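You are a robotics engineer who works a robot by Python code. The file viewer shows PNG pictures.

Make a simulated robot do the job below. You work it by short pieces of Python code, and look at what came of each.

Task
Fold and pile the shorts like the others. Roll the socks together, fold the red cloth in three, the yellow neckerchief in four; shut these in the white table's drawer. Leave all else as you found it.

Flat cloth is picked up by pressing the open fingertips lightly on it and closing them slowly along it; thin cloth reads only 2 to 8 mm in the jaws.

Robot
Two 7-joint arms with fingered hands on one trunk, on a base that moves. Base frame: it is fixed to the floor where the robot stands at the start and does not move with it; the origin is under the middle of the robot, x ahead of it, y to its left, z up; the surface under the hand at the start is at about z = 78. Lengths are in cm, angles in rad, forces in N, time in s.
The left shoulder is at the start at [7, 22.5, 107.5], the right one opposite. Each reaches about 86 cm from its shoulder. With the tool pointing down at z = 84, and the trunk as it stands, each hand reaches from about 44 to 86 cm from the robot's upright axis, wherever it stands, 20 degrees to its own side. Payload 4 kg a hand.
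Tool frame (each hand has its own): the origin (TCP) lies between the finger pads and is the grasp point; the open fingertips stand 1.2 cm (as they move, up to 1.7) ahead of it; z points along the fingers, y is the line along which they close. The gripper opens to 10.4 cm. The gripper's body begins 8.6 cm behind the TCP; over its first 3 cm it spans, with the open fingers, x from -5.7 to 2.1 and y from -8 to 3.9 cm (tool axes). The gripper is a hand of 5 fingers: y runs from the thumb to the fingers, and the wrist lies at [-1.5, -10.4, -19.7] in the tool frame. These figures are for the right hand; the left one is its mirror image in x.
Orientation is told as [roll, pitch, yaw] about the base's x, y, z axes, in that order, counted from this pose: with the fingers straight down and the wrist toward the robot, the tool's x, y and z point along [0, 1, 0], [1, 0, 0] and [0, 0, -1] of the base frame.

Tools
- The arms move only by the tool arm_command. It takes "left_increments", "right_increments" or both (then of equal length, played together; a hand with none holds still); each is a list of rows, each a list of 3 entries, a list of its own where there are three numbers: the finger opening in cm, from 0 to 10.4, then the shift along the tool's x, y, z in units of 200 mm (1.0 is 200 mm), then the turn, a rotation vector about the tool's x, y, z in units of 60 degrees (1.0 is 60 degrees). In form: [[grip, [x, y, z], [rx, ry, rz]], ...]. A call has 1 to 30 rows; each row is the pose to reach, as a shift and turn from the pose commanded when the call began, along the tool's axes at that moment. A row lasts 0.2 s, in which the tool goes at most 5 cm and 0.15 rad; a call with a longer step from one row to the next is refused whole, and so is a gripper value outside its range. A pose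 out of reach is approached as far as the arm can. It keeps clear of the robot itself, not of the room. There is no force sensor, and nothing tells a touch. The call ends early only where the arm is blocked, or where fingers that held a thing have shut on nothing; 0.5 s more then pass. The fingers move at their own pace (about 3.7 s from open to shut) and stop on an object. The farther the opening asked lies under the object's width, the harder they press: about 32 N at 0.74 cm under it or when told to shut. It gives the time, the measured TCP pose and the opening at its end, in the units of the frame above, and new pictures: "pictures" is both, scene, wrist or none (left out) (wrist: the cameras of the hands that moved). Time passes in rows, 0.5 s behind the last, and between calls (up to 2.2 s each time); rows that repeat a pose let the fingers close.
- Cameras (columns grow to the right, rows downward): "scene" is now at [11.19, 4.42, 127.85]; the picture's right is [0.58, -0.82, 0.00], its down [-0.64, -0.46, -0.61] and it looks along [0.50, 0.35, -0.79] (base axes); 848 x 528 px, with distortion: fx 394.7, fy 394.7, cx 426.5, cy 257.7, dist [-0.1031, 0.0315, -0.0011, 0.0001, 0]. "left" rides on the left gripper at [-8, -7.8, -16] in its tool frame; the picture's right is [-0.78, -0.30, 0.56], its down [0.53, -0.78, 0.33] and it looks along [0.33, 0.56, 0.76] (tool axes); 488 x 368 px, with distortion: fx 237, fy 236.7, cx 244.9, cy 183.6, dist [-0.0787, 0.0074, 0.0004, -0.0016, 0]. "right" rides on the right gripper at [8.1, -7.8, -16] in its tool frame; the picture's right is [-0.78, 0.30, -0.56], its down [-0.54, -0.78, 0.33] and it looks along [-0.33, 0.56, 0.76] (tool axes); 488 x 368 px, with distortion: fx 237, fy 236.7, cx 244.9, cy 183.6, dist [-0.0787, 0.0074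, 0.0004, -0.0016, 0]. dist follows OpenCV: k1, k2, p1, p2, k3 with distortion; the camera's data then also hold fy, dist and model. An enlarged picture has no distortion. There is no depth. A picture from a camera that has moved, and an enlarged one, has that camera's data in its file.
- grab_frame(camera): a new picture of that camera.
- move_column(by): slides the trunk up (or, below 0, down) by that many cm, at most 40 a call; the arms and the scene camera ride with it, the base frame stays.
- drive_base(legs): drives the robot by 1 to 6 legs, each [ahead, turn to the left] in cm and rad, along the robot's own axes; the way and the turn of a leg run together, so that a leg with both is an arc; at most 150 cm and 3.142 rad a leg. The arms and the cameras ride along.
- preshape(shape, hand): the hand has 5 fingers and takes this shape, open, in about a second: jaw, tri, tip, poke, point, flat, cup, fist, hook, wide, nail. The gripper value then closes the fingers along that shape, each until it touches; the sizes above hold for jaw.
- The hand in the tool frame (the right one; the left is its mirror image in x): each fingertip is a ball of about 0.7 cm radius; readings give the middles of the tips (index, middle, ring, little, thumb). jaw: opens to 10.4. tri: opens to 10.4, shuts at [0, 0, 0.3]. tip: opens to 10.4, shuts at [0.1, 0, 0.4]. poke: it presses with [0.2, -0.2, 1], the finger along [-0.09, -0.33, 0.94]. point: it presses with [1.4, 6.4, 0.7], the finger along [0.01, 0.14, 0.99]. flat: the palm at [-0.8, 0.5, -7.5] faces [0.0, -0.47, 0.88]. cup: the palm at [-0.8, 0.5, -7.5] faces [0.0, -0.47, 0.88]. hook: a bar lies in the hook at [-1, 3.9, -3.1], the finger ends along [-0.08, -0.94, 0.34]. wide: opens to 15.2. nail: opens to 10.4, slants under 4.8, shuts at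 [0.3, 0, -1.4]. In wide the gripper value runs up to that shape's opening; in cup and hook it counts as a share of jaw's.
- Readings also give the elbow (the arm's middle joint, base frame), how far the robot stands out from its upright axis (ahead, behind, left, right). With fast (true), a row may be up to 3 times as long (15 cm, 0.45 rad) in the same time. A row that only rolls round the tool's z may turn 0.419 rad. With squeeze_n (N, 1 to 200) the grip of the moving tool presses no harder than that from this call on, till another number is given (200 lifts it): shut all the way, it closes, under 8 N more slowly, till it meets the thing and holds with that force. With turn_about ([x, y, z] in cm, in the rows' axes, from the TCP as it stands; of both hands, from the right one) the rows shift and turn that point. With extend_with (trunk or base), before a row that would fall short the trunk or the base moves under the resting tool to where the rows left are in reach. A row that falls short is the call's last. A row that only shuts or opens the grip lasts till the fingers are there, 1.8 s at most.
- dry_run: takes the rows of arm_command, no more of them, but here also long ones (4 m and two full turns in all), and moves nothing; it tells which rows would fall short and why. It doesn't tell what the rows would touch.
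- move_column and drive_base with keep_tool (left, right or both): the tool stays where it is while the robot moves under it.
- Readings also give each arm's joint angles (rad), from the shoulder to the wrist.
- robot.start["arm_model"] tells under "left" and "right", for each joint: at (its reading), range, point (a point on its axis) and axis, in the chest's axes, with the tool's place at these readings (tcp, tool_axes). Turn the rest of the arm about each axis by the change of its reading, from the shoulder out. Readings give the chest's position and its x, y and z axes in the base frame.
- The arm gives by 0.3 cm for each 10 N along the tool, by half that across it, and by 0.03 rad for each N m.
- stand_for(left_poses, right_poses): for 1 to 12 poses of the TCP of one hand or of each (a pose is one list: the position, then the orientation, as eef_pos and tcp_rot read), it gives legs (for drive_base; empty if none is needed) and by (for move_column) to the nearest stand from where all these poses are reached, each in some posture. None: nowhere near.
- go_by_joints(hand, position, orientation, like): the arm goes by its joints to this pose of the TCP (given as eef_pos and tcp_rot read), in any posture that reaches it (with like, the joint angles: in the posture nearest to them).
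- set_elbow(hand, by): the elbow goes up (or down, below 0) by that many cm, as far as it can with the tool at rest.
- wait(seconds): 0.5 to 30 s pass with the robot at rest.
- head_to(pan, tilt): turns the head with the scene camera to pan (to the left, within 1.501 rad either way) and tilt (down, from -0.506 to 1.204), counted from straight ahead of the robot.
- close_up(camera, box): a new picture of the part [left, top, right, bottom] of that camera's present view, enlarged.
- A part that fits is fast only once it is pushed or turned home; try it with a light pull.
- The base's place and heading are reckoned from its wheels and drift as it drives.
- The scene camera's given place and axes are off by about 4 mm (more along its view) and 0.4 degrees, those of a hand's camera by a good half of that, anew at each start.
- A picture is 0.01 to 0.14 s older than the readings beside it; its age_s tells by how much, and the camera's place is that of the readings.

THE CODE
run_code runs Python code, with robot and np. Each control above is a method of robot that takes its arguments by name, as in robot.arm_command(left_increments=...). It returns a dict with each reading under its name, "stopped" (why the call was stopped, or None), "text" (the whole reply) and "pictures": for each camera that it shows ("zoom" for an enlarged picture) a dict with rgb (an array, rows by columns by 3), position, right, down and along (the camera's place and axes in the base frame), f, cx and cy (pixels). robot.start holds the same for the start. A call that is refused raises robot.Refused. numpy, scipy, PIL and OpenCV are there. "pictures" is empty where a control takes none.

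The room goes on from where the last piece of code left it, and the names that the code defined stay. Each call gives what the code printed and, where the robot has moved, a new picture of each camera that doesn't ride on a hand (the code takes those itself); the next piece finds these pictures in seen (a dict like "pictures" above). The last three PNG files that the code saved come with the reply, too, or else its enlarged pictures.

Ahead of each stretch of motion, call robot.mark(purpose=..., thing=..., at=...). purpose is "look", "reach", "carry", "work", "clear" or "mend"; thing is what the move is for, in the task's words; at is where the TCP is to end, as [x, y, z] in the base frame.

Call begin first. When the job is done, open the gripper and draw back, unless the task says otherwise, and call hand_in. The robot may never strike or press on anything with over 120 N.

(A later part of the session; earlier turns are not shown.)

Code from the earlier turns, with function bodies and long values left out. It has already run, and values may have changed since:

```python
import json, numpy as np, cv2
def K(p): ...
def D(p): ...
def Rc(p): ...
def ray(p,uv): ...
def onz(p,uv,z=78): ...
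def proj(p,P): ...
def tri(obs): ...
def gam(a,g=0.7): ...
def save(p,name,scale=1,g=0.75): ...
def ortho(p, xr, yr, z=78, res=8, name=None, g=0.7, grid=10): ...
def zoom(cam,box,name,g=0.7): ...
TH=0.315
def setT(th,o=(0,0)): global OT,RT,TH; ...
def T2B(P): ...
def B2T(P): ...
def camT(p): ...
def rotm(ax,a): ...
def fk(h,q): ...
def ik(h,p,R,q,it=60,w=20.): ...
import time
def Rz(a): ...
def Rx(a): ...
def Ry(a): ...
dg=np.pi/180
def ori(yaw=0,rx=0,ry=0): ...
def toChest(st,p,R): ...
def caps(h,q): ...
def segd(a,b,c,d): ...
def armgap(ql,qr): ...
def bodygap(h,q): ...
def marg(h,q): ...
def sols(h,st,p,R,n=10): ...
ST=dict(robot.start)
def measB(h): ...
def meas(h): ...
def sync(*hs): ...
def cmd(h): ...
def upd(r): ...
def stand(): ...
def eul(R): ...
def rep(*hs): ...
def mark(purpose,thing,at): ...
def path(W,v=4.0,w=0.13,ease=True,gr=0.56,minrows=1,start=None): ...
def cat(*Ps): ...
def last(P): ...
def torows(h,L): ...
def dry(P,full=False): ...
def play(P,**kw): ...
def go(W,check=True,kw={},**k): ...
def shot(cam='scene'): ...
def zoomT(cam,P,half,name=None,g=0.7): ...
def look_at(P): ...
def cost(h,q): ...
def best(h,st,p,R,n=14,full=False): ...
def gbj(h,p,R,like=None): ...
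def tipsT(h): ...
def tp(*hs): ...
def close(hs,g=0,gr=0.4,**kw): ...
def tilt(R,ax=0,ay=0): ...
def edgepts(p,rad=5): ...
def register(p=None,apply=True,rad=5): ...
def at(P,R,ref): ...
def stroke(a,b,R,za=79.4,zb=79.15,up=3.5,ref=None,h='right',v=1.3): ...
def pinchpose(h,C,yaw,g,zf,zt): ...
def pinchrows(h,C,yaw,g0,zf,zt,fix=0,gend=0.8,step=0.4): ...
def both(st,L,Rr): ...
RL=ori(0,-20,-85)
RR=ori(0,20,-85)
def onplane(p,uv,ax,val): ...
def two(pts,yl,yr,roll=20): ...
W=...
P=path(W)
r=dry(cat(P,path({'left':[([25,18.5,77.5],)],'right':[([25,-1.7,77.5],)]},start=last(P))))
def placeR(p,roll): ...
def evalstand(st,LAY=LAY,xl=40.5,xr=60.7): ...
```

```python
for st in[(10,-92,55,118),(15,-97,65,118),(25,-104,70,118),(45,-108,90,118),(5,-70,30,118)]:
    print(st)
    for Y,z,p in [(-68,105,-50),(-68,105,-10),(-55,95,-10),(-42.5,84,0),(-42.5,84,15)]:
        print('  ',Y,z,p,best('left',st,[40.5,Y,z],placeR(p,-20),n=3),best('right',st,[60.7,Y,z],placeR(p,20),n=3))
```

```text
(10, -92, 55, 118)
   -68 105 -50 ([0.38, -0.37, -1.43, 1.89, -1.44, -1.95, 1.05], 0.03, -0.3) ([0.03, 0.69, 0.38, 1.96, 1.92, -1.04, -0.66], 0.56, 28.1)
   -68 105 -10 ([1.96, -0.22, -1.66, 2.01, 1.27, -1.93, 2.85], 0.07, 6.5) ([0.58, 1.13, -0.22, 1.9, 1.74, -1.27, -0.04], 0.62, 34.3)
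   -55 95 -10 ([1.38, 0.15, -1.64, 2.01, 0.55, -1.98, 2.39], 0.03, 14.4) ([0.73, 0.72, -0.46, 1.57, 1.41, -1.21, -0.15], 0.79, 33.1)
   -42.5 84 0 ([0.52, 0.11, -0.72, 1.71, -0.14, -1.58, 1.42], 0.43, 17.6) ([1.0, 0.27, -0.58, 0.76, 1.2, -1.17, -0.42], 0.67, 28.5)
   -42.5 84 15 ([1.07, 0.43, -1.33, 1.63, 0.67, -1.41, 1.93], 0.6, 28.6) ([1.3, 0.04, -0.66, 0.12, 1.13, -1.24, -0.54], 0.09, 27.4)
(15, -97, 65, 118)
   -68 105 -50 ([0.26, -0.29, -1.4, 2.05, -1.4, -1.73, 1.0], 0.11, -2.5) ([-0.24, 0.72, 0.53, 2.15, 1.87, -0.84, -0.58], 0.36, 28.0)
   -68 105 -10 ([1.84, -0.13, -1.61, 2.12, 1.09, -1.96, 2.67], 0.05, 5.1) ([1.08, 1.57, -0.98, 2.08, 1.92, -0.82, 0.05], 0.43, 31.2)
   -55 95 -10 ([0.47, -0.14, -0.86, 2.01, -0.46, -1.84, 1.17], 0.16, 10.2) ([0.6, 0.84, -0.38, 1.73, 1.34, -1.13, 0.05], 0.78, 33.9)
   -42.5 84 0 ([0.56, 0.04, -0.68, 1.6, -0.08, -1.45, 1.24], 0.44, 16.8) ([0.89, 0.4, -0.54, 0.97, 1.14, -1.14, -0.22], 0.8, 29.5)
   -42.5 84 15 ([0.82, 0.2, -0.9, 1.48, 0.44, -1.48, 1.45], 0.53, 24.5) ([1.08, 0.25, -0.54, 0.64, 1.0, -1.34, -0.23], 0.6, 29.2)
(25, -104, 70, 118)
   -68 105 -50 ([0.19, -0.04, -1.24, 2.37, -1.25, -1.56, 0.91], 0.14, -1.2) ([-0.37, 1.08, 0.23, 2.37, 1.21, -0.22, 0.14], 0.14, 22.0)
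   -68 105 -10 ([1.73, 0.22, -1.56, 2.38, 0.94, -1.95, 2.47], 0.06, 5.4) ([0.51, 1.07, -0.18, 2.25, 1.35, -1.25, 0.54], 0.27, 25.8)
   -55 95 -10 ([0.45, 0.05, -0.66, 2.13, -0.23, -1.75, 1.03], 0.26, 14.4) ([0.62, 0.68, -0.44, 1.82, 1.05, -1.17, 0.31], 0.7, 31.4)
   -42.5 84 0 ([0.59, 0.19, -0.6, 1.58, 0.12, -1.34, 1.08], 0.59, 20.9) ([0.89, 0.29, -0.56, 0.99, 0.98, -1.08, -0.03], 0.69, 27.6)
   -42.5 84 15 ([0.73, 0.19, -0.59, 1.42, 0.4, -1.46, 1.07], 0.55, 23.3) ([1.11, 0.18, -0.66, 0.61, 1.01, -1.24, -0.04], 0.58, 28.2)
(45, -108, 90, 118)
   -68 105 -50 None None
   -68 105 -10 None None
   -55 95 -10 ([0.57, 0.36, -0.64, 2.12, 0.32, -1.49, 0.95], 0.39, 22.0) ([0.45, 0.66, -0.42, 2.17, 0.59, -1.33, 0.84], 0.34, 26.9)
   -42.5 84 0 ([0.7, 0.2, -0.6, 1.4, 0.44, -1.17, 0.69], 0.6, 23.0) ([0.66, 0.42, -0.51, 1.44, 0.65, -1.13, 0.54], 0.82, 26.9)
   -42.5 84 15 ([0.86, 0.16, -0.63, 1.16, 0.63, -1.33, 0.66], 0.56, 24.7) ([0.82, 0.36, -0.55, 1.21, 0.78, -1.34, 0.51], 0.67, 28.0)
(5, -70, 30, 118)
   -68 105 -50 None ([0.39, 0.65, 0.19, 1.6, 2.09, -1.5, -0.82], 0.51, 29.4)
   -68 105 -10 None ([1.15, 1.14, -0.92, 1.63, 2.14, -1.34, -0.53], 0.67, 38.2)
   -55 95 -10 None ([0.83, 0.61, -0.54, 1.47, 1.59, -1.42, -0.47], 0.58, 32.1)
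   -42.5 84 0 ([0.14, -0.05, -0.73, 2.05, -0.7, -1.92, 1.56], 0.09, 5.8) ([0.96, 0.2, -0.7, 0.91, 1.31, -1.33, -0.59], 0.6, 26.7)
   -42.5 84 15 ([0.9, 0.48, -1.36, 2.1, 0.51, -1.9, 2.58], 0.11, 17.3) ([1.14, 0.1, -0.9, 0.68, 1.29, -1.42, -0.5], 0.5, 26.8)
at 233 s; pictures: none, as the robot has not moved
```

```python
res=[]
t0=time.time()
for x,y,h in[(15,-104,62),(20,-106,68),(25,-108,72),(30,-110,76),(35,-112,82),(45,-114,90),(25,-112,75),(35,-116,82)]:
  for zc in(116,124):
    for p0,p1 in[(-15,0),(-15,10),(-35,0),(0,0)]:
        LAY2=[(-68+25.5*t,105-21*t,p0+(p1-p0)*t) for t in(0,.25,.5,.75,1)]
        e=evalstand((x,y,h,zc),LAY2)
        if e: res.append((min(e[0],0.3)+min(e[2],6)*0.02,x,y,h,zc,p0,p1,e))
for r_ in sorted(res,reverse=True)[:14]: print(r_)
print(time.time()-t0)
```

```text
(0.3, 35, -116, 82, 124, -15, 0, (0.18, 9.9, 15.1))
(0.29000000000000004, 35, -116, 82, 124, -35, 0, (0.17, 9.9, 11.0))
(0.28200000000000003, 25, -108, 72, 124, -35, 0, (0.2, 9.9, 4.1))
(0.24, 45, -114, 90, 124, 0, 0, (0.12, 9.9, 19.5))
(0.24, 35, -112, 82, 124, -15, 10, (0.12, 9.9, 11.2))
(0.24, 35, -112, 82, 124, -15, 0, (0.12, 9.9, 11.2))
(0.22999999999999998, 35, -116, 82, 116, -35, 0, (0.11, 9.9, 11.0))
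(0.22, 25, -112, 75, 116, -35, 0, (0.1, 9.9, 7.9))
(0.21400000000000002, 30, -110, 76, 124, -35, 0, (0.11, 9.9, 5.2))
(0.2, 35, -112, 82, 124, -35, 0, (0.08, 9.9, 7.3))
(0.19, 35, -116, 82, 124, 0, 0, (0.07, 9.9, 18.8))
(0.18, 30, -110, 76, 124, -15, 0, (0.06, 9.9, 9.2))
(0.16, 30, -110, 76, 124, -15, 10, (0.04, 9.9, 9.2))
(0.15, 45, -114, 90, 124, -15, 10, (0.03, 9.9, 15.6))
4.1009440422058105
at 233 s; pictures: none, as the robot has not moved
```

```python
W={'left':[([25.1,18.3,78.2],None,7.5)],'right':[([25.1,-1.7,78.4],None,7.5)]}
play(path(W,v=2)); 
P=path({'left':[([24.9,18.3,78.5],None,1.6)],'right':[([24.9,-1.7,78.5],None,1.6)]},gr=0.56,ease=False)
P={h:L+[(L[-1][0],L[-1][1],0.)]*4 for h,L in P.items()}
play(P); rep(); tp()
zoomT('left',[24.5,18,78],70,'l.png',0.55);zoomT('right',[24.5,-2,78],70,'r.png',0.6)
if min(ST['left_finger_gap'],ST['right_finger_gap'])>0.4:
    mark('carry','shorts',[50,-42.5,84])
    P=path(two([(26,83,-83,0),(32,95,-62,0),(37,107,-40,0)],18.3,-1.7),v=3); r=dry(P)
    if 'every row' in r['text']: play(P); rep()
```

```text
left at [24.92 18.28 78.54] yaw,rx,ry [  0.1 -19.9 -85.1] err [ 0.02 -0.02  0.04] 0.003 gap 0.97 q [-0.03, 0.18, -0.31, 1.23, -0.2, 1.05, 0.46]
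right at [24.96 -1.85 78.51] yaw,rx,ry [  0.1  19.9 -85. ] err [ 0.06 -0.15  0.01] 0.002 gap 1.01 q [0.29, 0.51, -1.5, 1.44, -1.8, -1.65, 2.24]
stand (np.float64(-20.37), np.float64(-4.94), np.float64(18.05), np.float64(116.6)) t 240.9
left tips [[-1.38, 1.26, 0.36], [1.19, 1.38, 0.29], [2.85, 1.04, 0.11], [4.15, 0.99, -1.19], [-0.5, -0.27, -0.13]] low z [79.11 79.15 78.78 78.79 77.6 ]
right tips [[0.9, 1.5, 0.36], [-1.05, 1.41, 0.3], [-2.81, 1.05, 0.12], [-4.26, 1.1, -1.14], [0.46, -0.29, -0.07]] low z [79.3  79.16 78.77 78.88 77.54]
dry(13 rows): every row is in reach
left fingertips at the last pose, as now bent (base frame): [[31.2, 27.6, 107.9], [31.1, 30.2, 107.3], [30.5, 31.7, 106.8], [29.6, 33.4, 107.4], [29.7, 28.3, 107.0]]
right fingertips at the last pose, as now bent (base frame): [[36.1, 11.3, 107.9], [37.2, 9.0, 107.3], [37.7, 7.5, 106.9], [37.7, 5.7, 107.4], [35.0, 10.0, 106.9]]
left at [ 37.04  18.33 107.03] yaw,rx,ry [  0.3 -20.  -40.1] err [0.04 0.03 0.03] 0.005 gap 0.51 q [0.96, 0.68, -0.88, 1.96, 0.53, -0.74, 0.9]
right at [ 36.99  -1.76 107.08] yaw,rx,ry [  0.3  19.9 -40.1] err [-0.01 -0.06  0.08] 0.007 gap 0.82 q [0.87, 0.75, -0.9, 2.36, -0.03, -1.51, 1.37]
stand (np.float64(-20.32), np.float64(-4.92), np.float64(18.05), np.float64(116.6)) t 245.0
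at 245 s; pictures: scene, l.png, r.png
```

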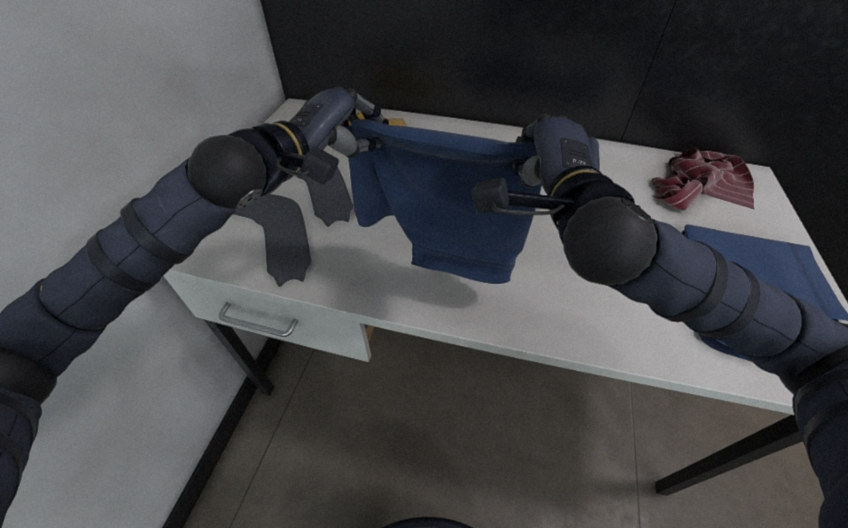

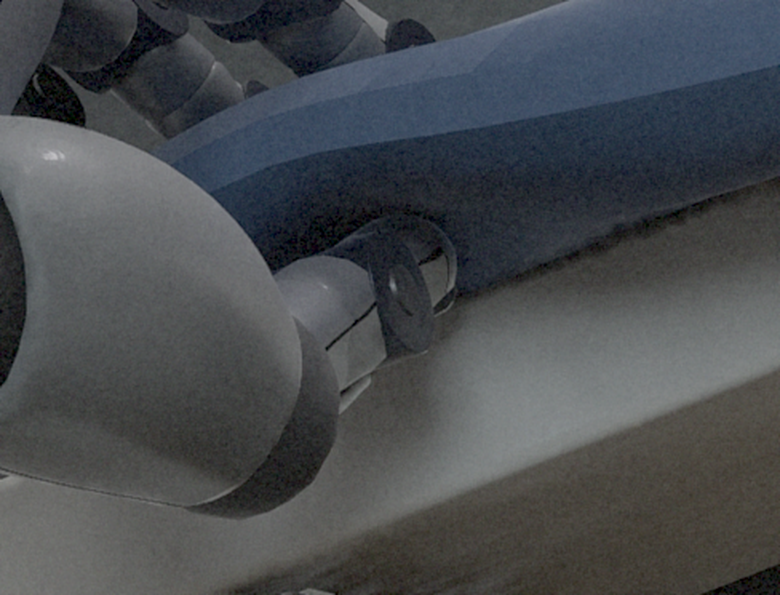

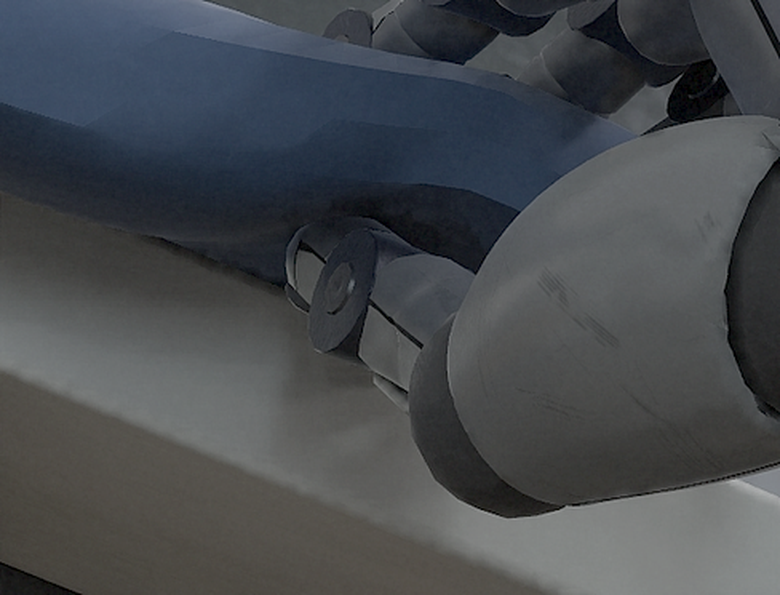

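```python
r=upd(robot.head_to(pan=-1.5,tilt=0.5)); ps=camT(r['pictures']['scene']); save(ps,'z1.png',1,0.6)
ortho(ps,(-120,130),(-260,10),z=0,res=3.2,name='o0.png',g=0.55,grid=20); print(ST['stands out'])
```

```text
[65.0, 27.0, 50.0, 52.0]
at 249 s; pictures: scene, z1.png, o0.png
```

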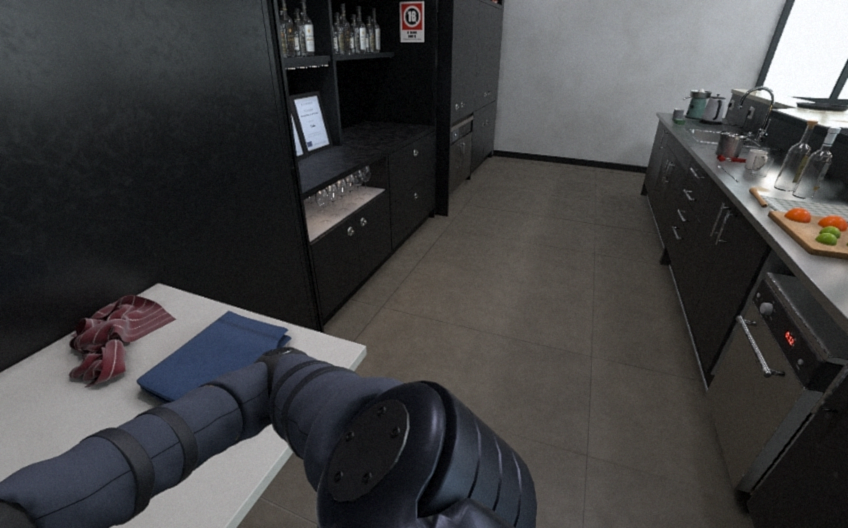

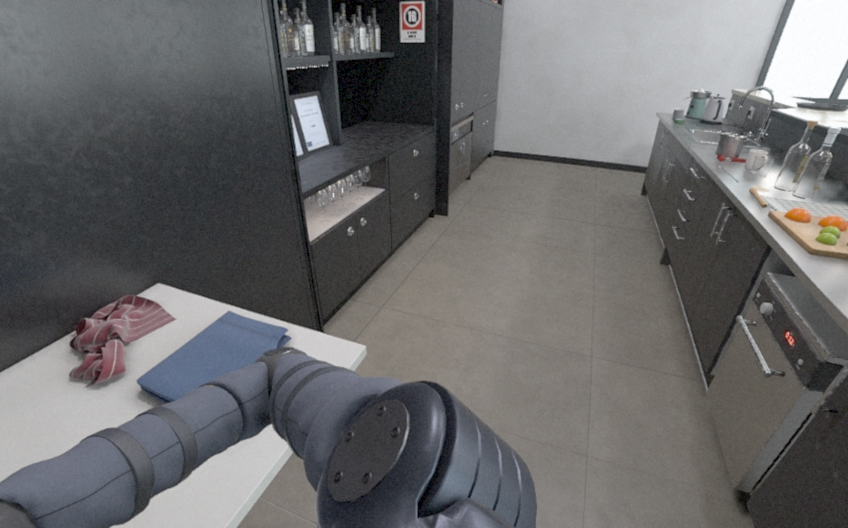

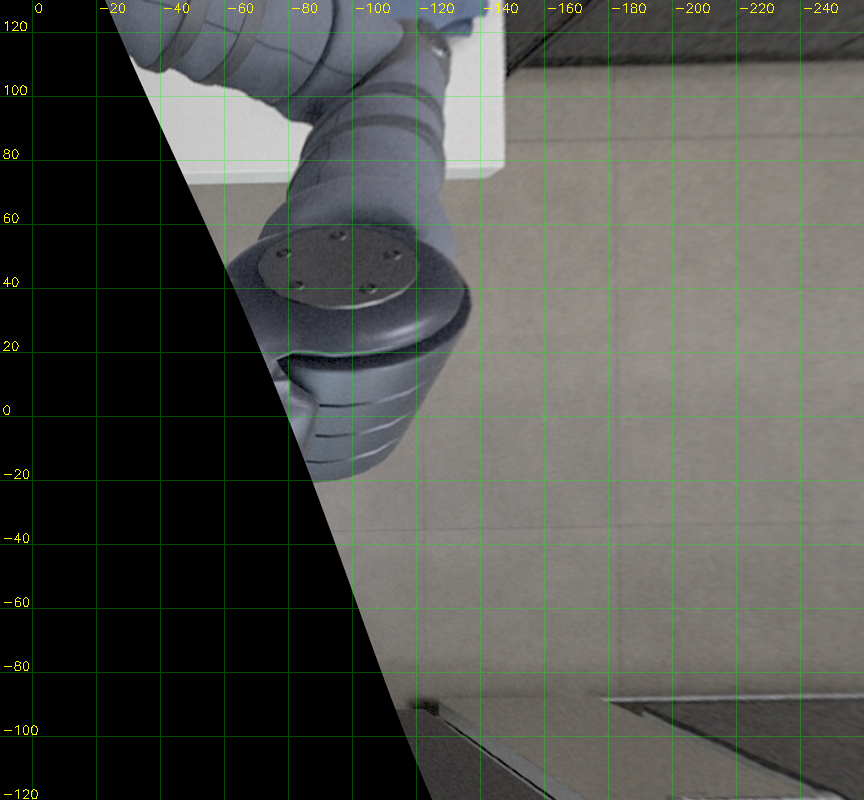

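```python
def simlegs(legs,st=None):
    x,y,h=(st or stand())[:3];h*=dg
    for d,a in legs:
        if abs(a)<1e-6: x+=d*np.cos(h);y+=d*np.sin(h)
        else: x+=d/a*(np.sin(h+a)-np.sin(h));y-=d/a*(np.cos(h+a)-np.cos(h))
        h+=a; print('  ->',round(x,1),round(y,1),round(h/dg,1))
    return x,y,h/dg
legs=[[0,-96*dg],[92,0],[37,90*dg],[0,64*dg]]; simlegs(legs)
upd(robot.move_column(by=7.5)); upd(robot.head_to(pan=0.0,tilt=0.9))
r=upd(robot.drive_base(legs=legs)); sync(); rep()
```

```text
-> -20.3 -4.9 -78.0
  -> -1.1 -94.9 -78.0
  -> 26.8 -113.0 12.0
  -> 26.8 -113.0 76.0
left at [ 53.8  -44.91 114.48] yaw,rx,ry [ 41.4  17.5 -41.1] err [0. 0. 0.] 0.0 gap 0.39 q [0.96, 0.68, -0.88, 1.96, 0.53, -0.74, 0.91]
right at [ 70.29 -56.34 114.54] yaw,rx,ry [60.7 43.7 -4.9] err [0. 0. 0.] 0.0 gap 0.74 q [0.86, 0.75, -0.89, 2.36, -0.03, -1.51, 1.37]
stand (np.float64(40.15), np.float64(-105.23), np.float64(73.24), np.float64(124.15)) t 268.6
at 269 s; pictures: scene
```

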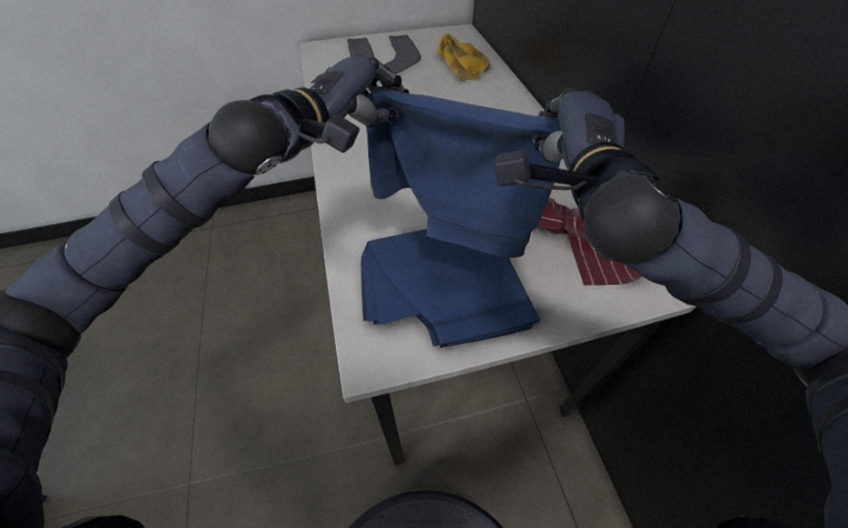

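```python
upd(robot.grab_frame(camera='scene')); ps=shot()
print(onz(ps,[(345,398),(697,307),(300,42),(472,25)],78).round(1))
def regpts(uvs,Ps,p=None):
    p=p or shot(); Q=onz(p,uvs,78)[:,:2]; Ps=np.array(Ps,float); a=Q-Q.mean(0);b=Ps-Ps.mean(0)
    ang=np.arctan2((a[:,0]*b[:,1]-a[:,1]*b[:,0]).sum(),(a*b).sum()); cB=T2B([*Q.mean(0),0]); th=TH-ang
    setT(th,(cB-Rz(th)@np.r_[Ps.mean(0),0])[:2]); print('turned',round(ang/dg,2),'shift',(Ps.mean(0)-Q.mean(0)).round(2))
regpts([(345,398),(697,307),(300,42),(472,25)],[(26.6,-70.7),(99.3,-70.7),(26.6,74.3),(99.3,74.3)])
register(rad=3); rep()
ps=shot(); ortho(ps,(15,105),(-85,-15),z=78,name='o0.png',res=10,grid=5)
zs=zoomT('scene',[48,-54,80],120,'z1.png',0.6); ortho(zs,(25,75),(-75,-30),z=81.3,name='o1.png',res=16,grid=5);
```

```text
[[ 36.9 -67.9  78. ]
 [108.2 -70.9  78. ]
 [ 41.8  78.9  78. ]
 [114.4  74.   78. ]]
turned 2.38 shift [-12.39  -1.75]
reg dX,dY,deg [-1.4   1.52] -0.5 {'near': (40, 0.07), 'far': (34, -0.2), 'right': (36, -0.05), 'left': (4, -0.43)}
left at [ 42.58 -46.09 114.48] yaw,rx,ry [ 42.9  18.7 -40.6] err [0. 0. 0.] 0.0 gap 0.39 q [0.96, 0.68, -0.88, 1.96, 0.53, -0.74, 0.91]
right at [ 59.43 -56.98 114.54] yaw,rx,ry [63.3 43.9 -3.1] err [0. 0. 0.] 0.0 gap 0.74 q [0.86, 0.75, -0.89, 2.36, -0.03, -1.51, 1.37]
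stand (np.float64(30.92), np.float64(-106.83), np.float64(75.12), np.float64(124.15)) t 268.6
at 271 s; pictures: o0.png, z1.png, o1.png
```

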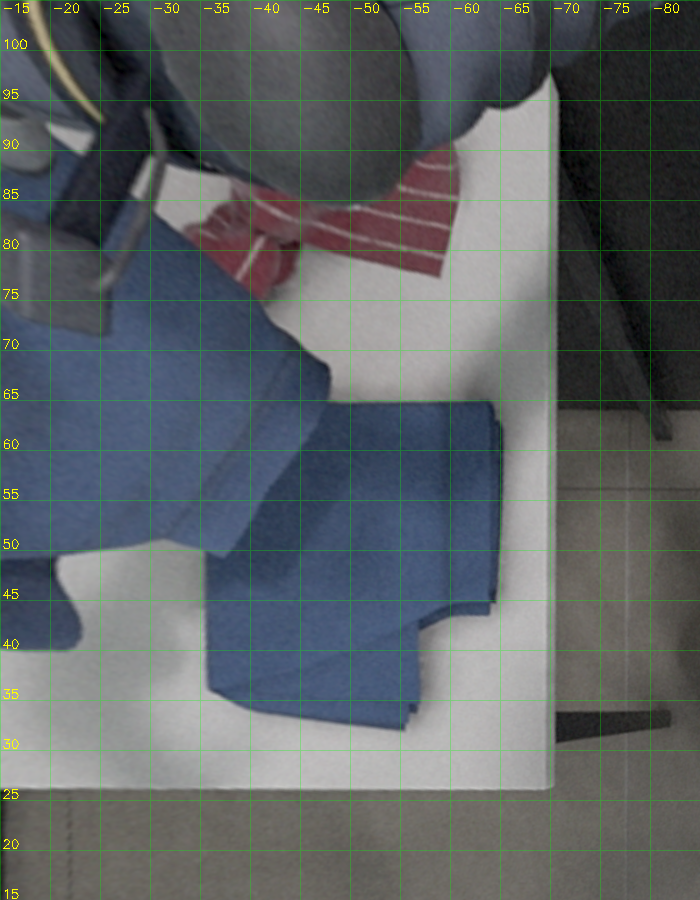

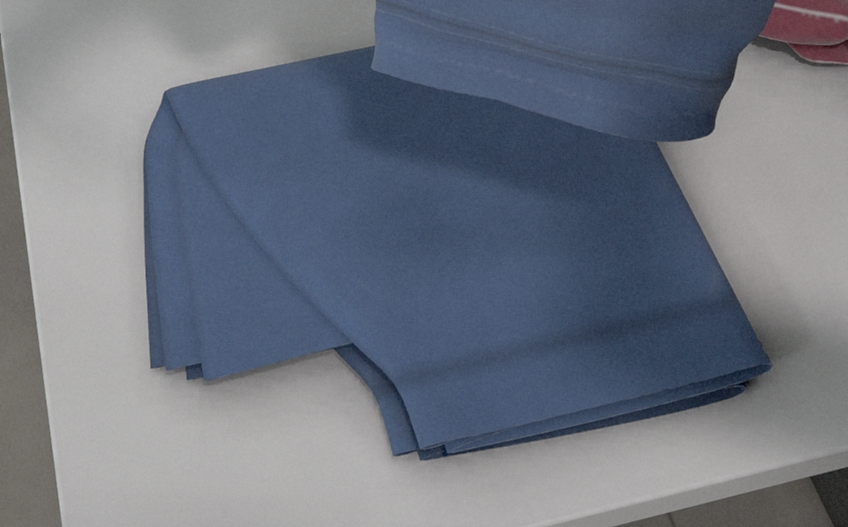

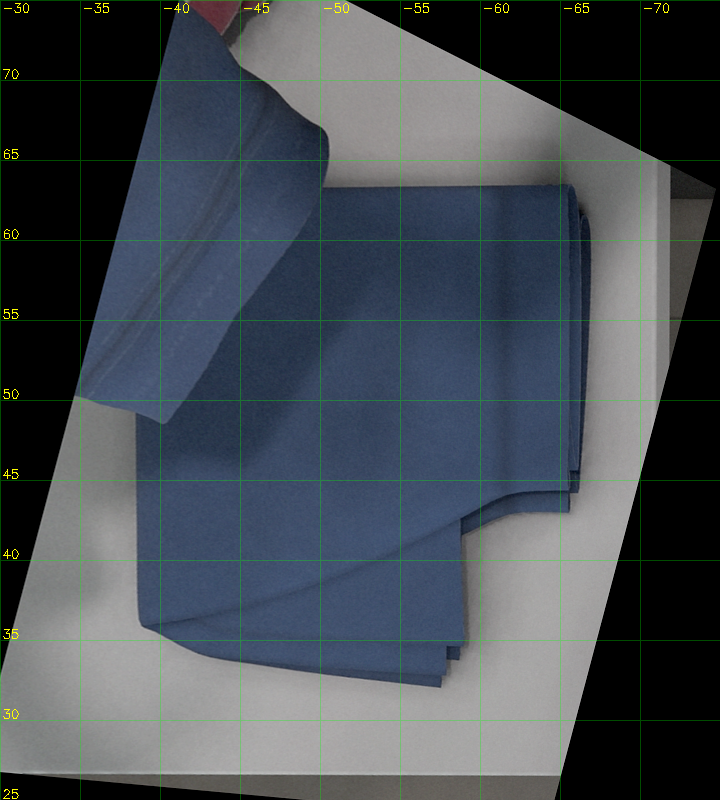

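```python
upd(robot.grab_frame(camera='scene')); rep()
def twoP(pts,xl=40.1,xr=60.1):
    return {'left':[([xl,Y,z],placeR(p,-20)) for Y,z,p in pts],'right':[([xr,Y,z],placeR(p,20)) for Y,z,p in pts]}
PA=path(twoP([(-67,106.5,-35)]),v=2.2)
PB=path(twoP([(-64.5,103,-30),(-57,97,-20),(-49,90,-8),(-42.8,84.8,3)]),v=2,start=last(PA))
r=dry(PA); r=dry(cat(PA,PB))
```

```text
left at [ 42.58 -46.09 114.48] yaw,rx,ry [ 42.9  18.7 -40.6] err [0. 0. 0.] 0.0 gap 0.39 q [0.96, 0.68, -0.88, 1.96, 0.53, -0.74, 0.91]
right at [ 59.43 -56.98 114.54] yaw,rx,ry [63.3 43.9 -3.1] err [0. 0. 0.] 0.0 gap 0.74 q [0.86, 0.75, -0.89, 2.36, -0.03, -1.51, 1.37]
stand (np.float64(30.92), np.float64(-106.83), np.float64(75.12), np.float64(124.15)) t 268.6
dry(13 rows): every row is in reach
left fingertips at the last pose, as now bent (base frame): [[67.1, -46.6, 107.1], [65.2, -46.8, 106.5], [63.9, -47.8, 106.0], [62.2, -48.5, 106.6], [66.7, -48.2, 106.6]]
right fingertips at the last pose, as now bent (base frame): [[85.0, -41.8, 107.1], [86.5, -41.5, 106.6], [88.2, -41.2, 106.0], [90.0, -41.0, 106.7], [85.7, -43.3, 106.4]]
dry(32 rows): every row is in reach
left fingertips at the last pose, as now bent (base frame): [[61.1, -23.0, 84.5], [59.3, -23.7, 83.9], [58.0, -24.9, 83.9], [56.2, -25.1, 84.5], [60.7, -24.7, 85.0]]
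right fingertips at the last pose, as now bent (base frame): [[78.9, -18.3, 84.4], [80.5, -18.2, 84.1], [82.3, -18.3, 83.7], [83.9, -17.6, 84.4], [79.6, -19.8, 84.9]]
at 271 s; pictures: scene
```

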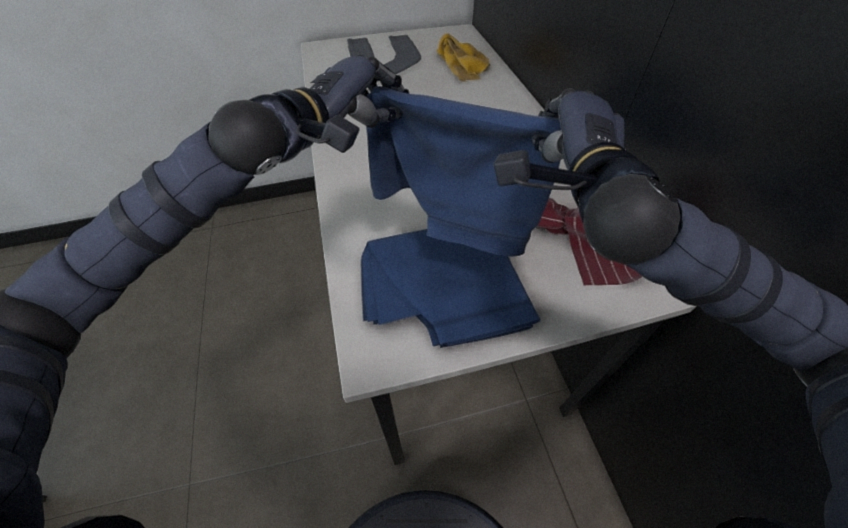

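```python
mark('carry','shorts',[50,-42.8,84.8])
play(PA); rep()
zs=zoomT('scene',[50,-62,84],150,'z1.png',0.6); save(shot('left'),'l.png',2,0.6); save(shot('right'),'r.png',2,0.7)
```

```text
left at [ 40.16 -67.04 106.46] yaw,rx,ry [ 76.7  32.4 -23.9] err [ 0.06 -0.04 -0.04] 0.004 gap 0.39 q [0.46, 0.23, -1.2, 2.49, -0.7, -1.83, 1.15]
right at [ 60.15 -67.02 106.46] yaw,rx,ry [103.6  32.7  24.3] err [ 0.05 -0.02 -0.04] 0.005 gap 0.74 q [0.45, 1.43, -0.78, 2.44, 0.06, -0.44, 1.55]
stand (np.float64(30.98), np.float64(-106.88), np.float64(75.12), np.float64(124.17)) t 274.3
at 275 s; pictures: scene, z1.png, l.png, r.png
```

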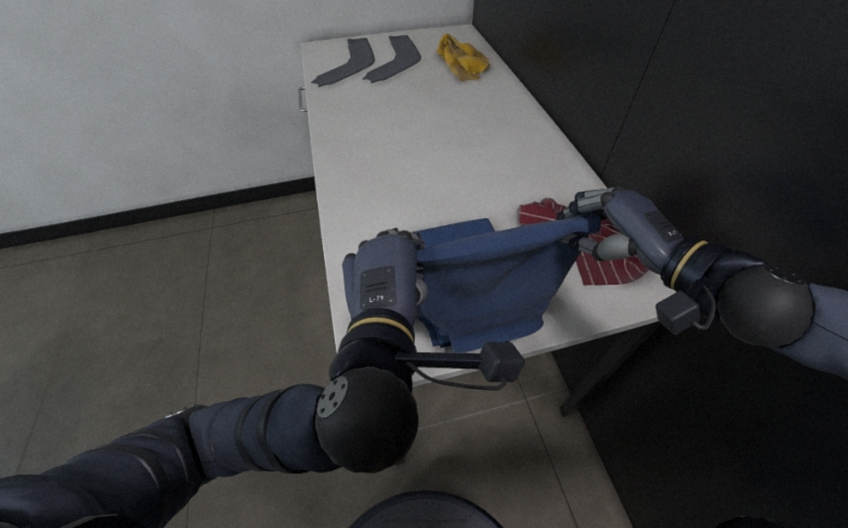

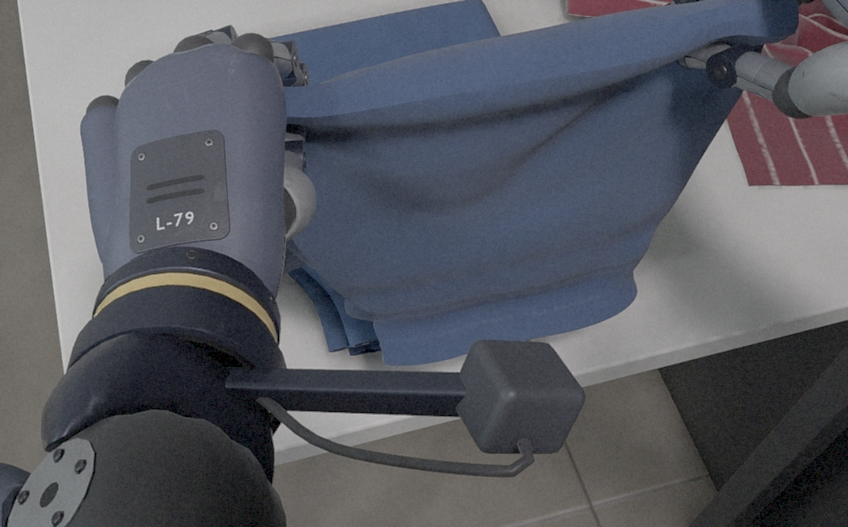

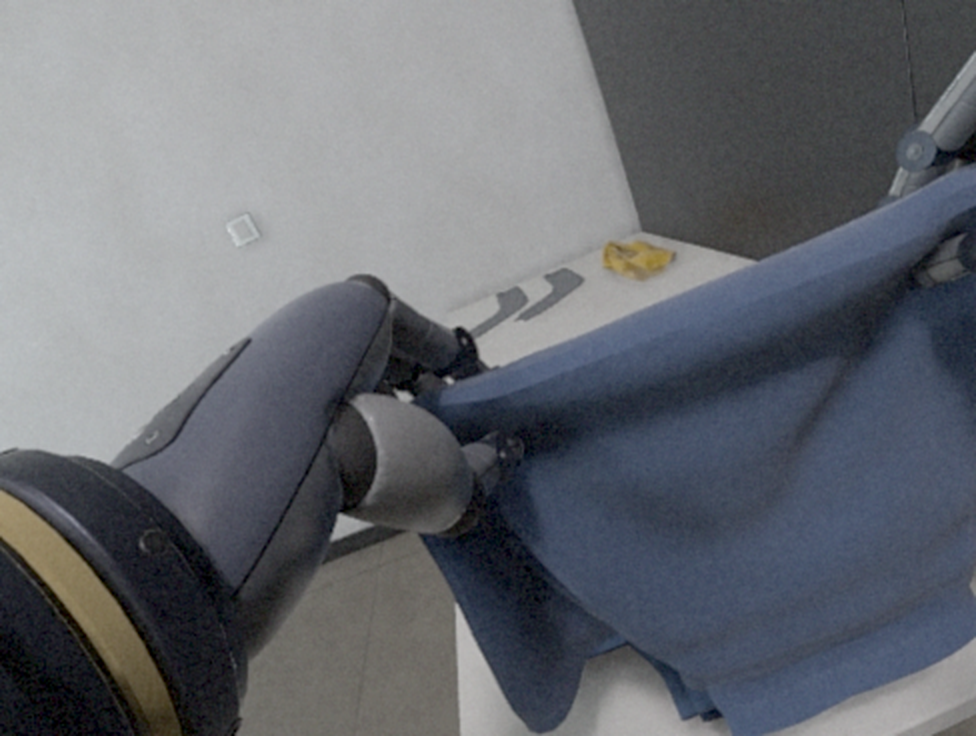

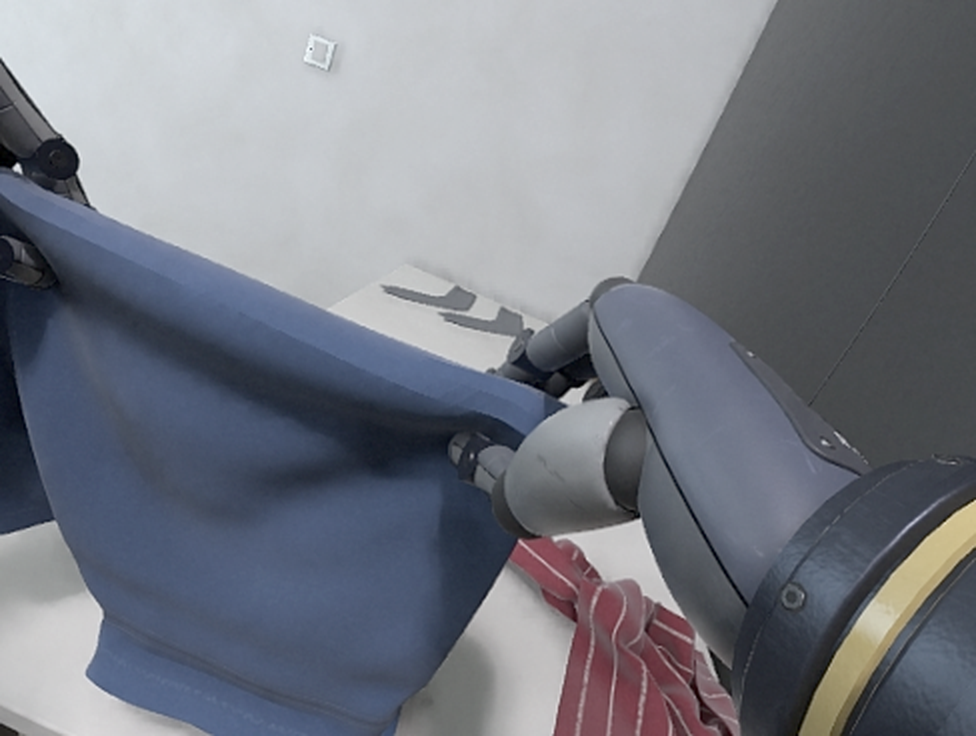

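```python
P=path(twoP([(-65.5,104,-32),(-62,101,-27),(-55.5,95.5,-17)]),v=1.6); play(P); rep()
zs=zoomT('scene',[50,-58,84],150,'z1.png',0.6); save(shot('left'),'l.png',2,0.6); save(shot('right'),'r.png',2,0.7)
```

```text
left at [ 40.14 -55.49  95.55] yaw,rx,ry [ 83.9  15.9 -20.8] err [0.04 0.01 0.05] 0.003 gap 0.39 q [0.41, 0.34, -0.82, 2.12, -0.18, -1.44, 1.22]
right at [ 60.08 -55.47  95.5 ] yaw,rx,ry [96.2 15.9 21.2] err [-0.02  0.03  0.  ] 0.006 gap 0.74 q [0.91, 0.99, -1.2, 1.9, 0.75, -0.56, 0.92]
stand (np.float64(30.98), np.float64(-106.88), np.float64(75.12), np.float64(124.16)) t 278.4
at 279 s; pictures: scene, z1.png, l.png, r.png
```

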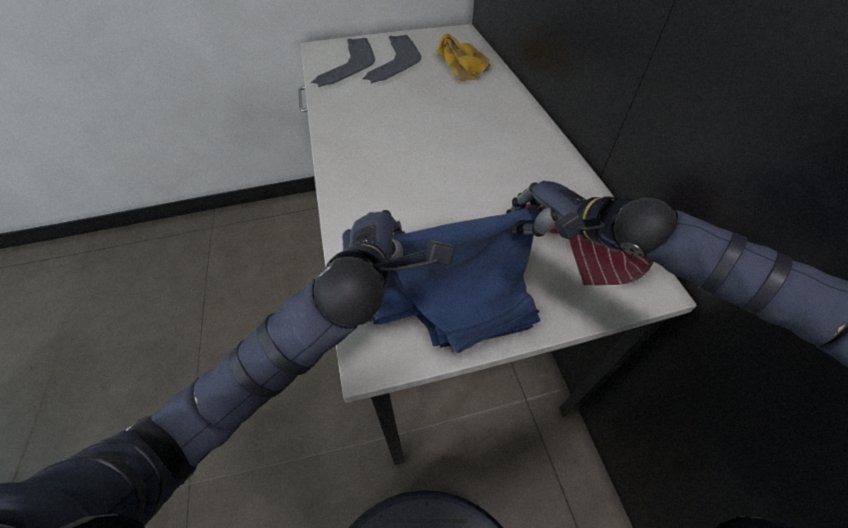

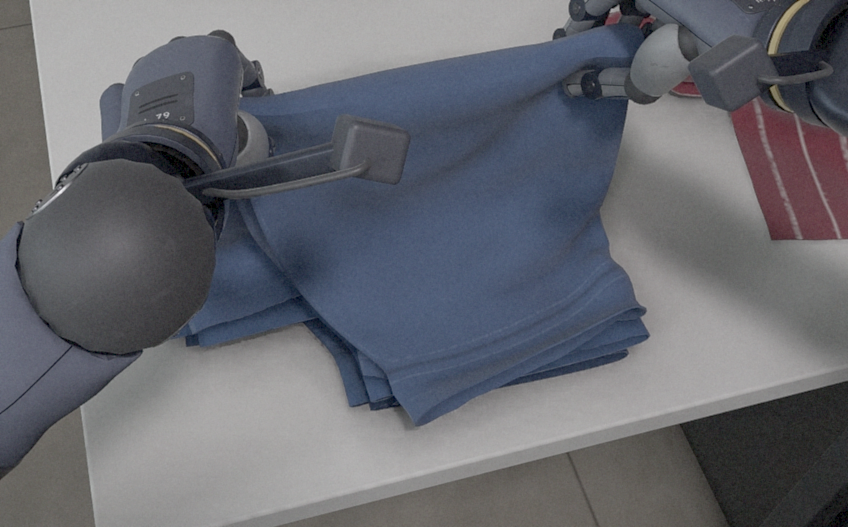

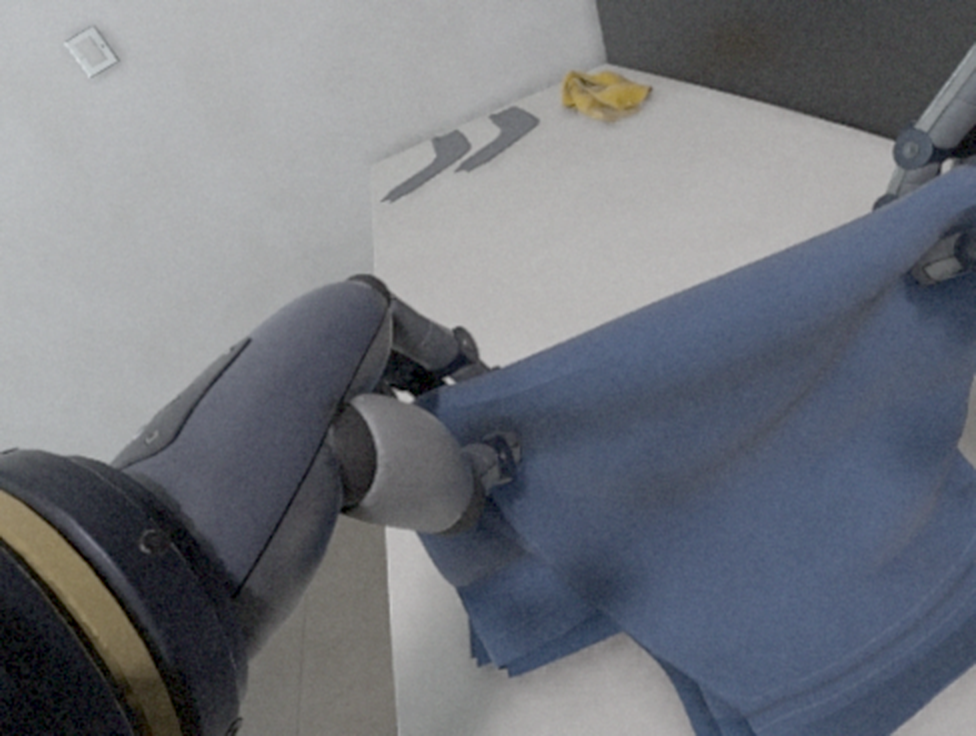

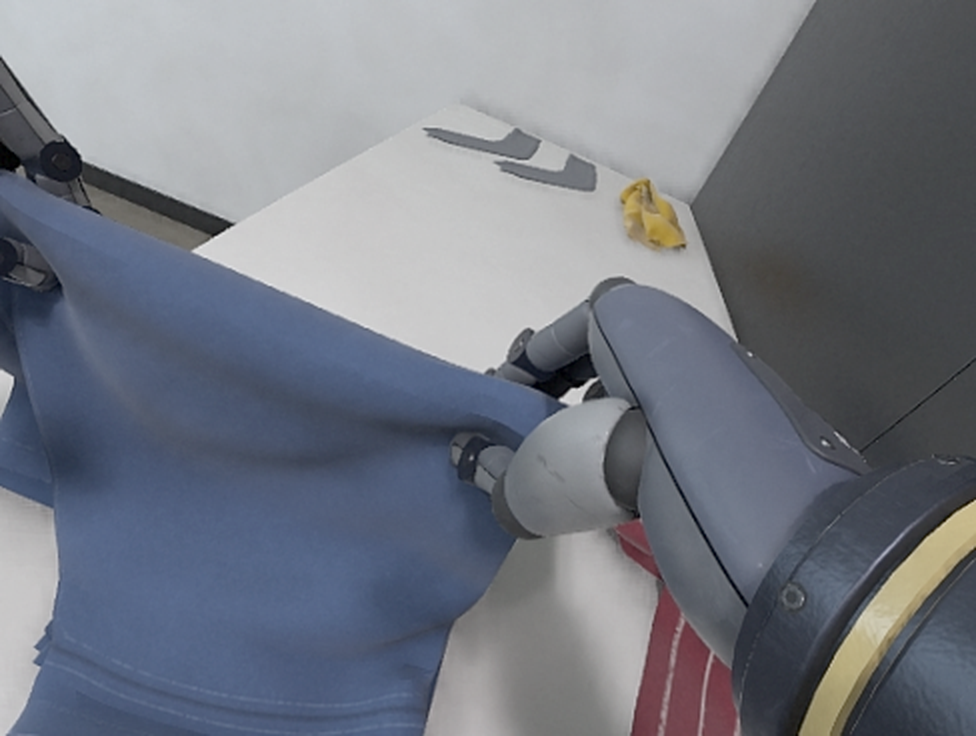

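```python
P=path(twoP([(-48.5,89.5,-7),(-42.8,85,5)]),v=1.6); play(P); rep()
zs=zoomT('scene',[50,-52,82],130,'z1.png',0.6); ortho(zs,(25,75),(-75,-30),z=83,name='o1.png',res=16,grid=5); save(shot('left'),'l.png',2,0.6)
```

```text
left at [ 40.13 -42.83  85.09] yaw,rx,ry [ 91.5  -4.5 -19.9] err [ 0.03 -0.03  0.09] 0.006 gap 0.39 q [0.65, 0.26, -0.7, 1.4, 0.33, -1.17, 1.03]
right at [ 60.09 -42.83  85.02] yaw,rx,ry [88.2 -4.6 20. ] err [-0.01 -0.03  0.02] 0.004 gap 0.7 q [1.12, 0.41, -1.31, 0.89, 1.43, -0.75, 0.22]
stand (np.float64(30.95), np.float64(-106.88), np.float64(75.12), np.float64(124.18)) t 281.7
at 283 s; pictures: scene, z1.png, o1.png, l.png
```

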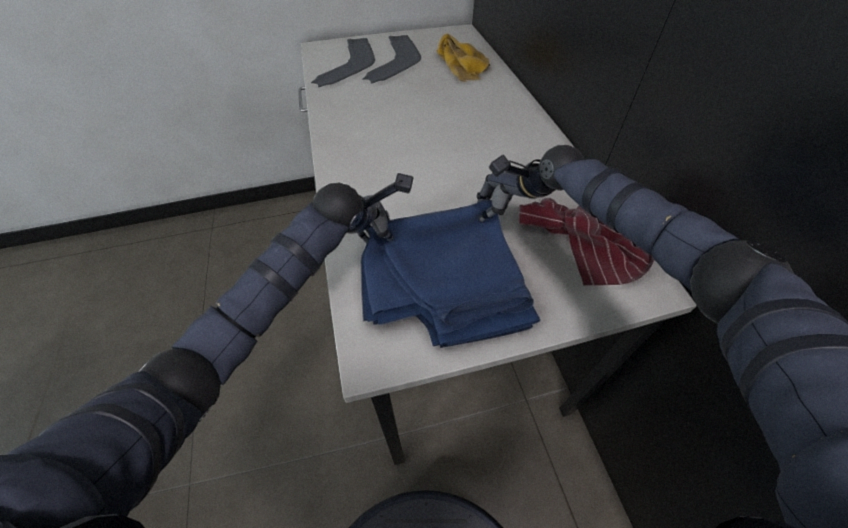

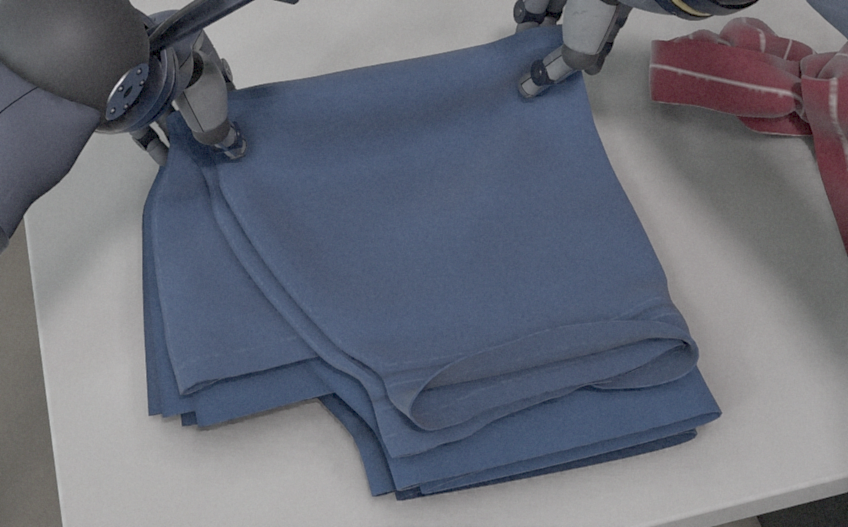

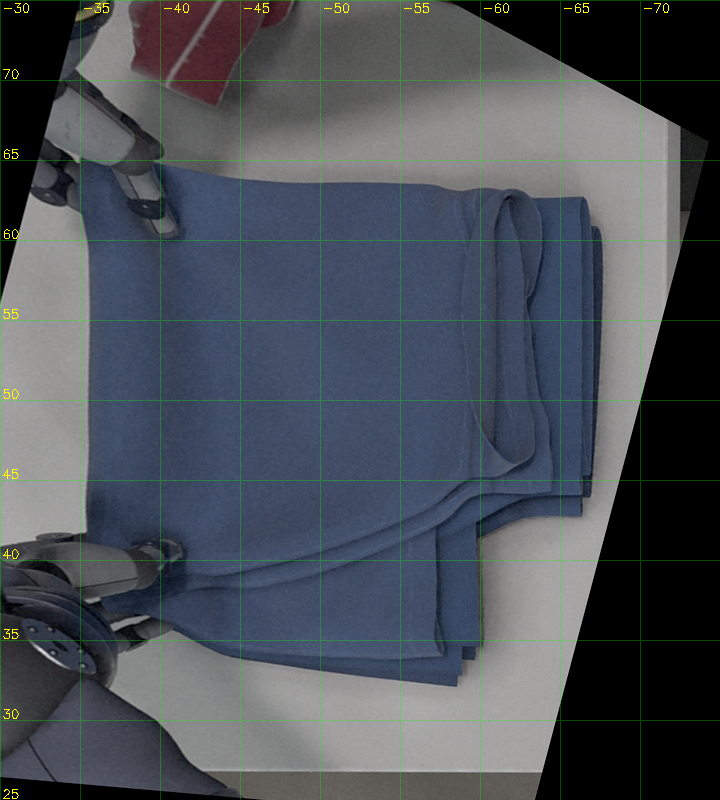

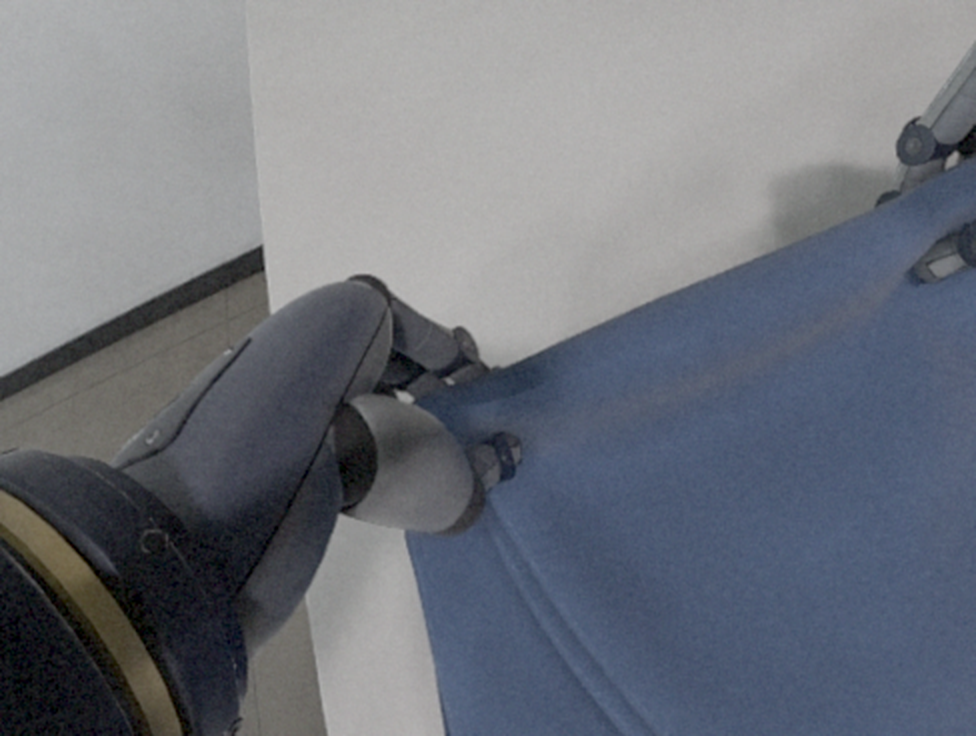

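```python
mark('clear','shorts',[50,-42,98])
W={'left':[([40.1,-41.8,85.2],None,3.0),([39.5,-38.5,89],placeR(5,-18),4.5),([36,-50,100],placeR(-10,-12),5)],
   'right':[([60.1,-41.8,85.2],None,3.0),([60.7,-38.5,89],placeR(0,18),4.5),([66,-50,100],placeR(-10,12),5)]}
P=path(W,v=3); r=dry(P)
if 'every row' in r['text']:
    play(P); rep()
    zs=zoomT('scene',[50,-52,82],130,'z1.png',0.6); save(shot('left'),'l.png',2,0.6); save(shot('right'),'r.png',2,0.7)
```

```text
dry(16 rows): every row is in reach
left fingertips at the last pose, as now bent (base frame): [[58.8, -31.0, 99.9], [57.0, -31.6, 99.5], [55.6, -32.8, 99.5], [54.1, -33.1, 100.4], [58.5, -32.7, 100.1]]
right fingertips at the last pose, as now bent (base frame): [[86.5, -23.7, 99.9], [88.1, -23.6, 99.7], [89.9, -23.6, 99.4], [91.5, -23.2, 100.4], [87.1, -25.4, 100.0]]
left at [ 35.96 -50.06 100.05] yaw,rx,ry [ 87.7   9.8 -12.2] err [-0.04 -0.06  0.05] 0.003 gap 4.88 q [0.68, 0.41, -0.75, 2.04, 0.16, -1.65, 1.13]
right at [ 65.99 -50.05 100.  ] yaw,rx,ry [91.9 10.1 12.4] err [-0.01 -0.05  0.  ] 0.008 gap 4.88 q [1.24, 0.91, -1.34, 1.66, 1.09, -0.74, 0.65]
stand (np.float64(30.95), np.float64(-106.87), np.float64(75.12), np.float64(124.2)) t 287.1
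at 287 s; pictures: scene, z1.png, l.png, r.png
```

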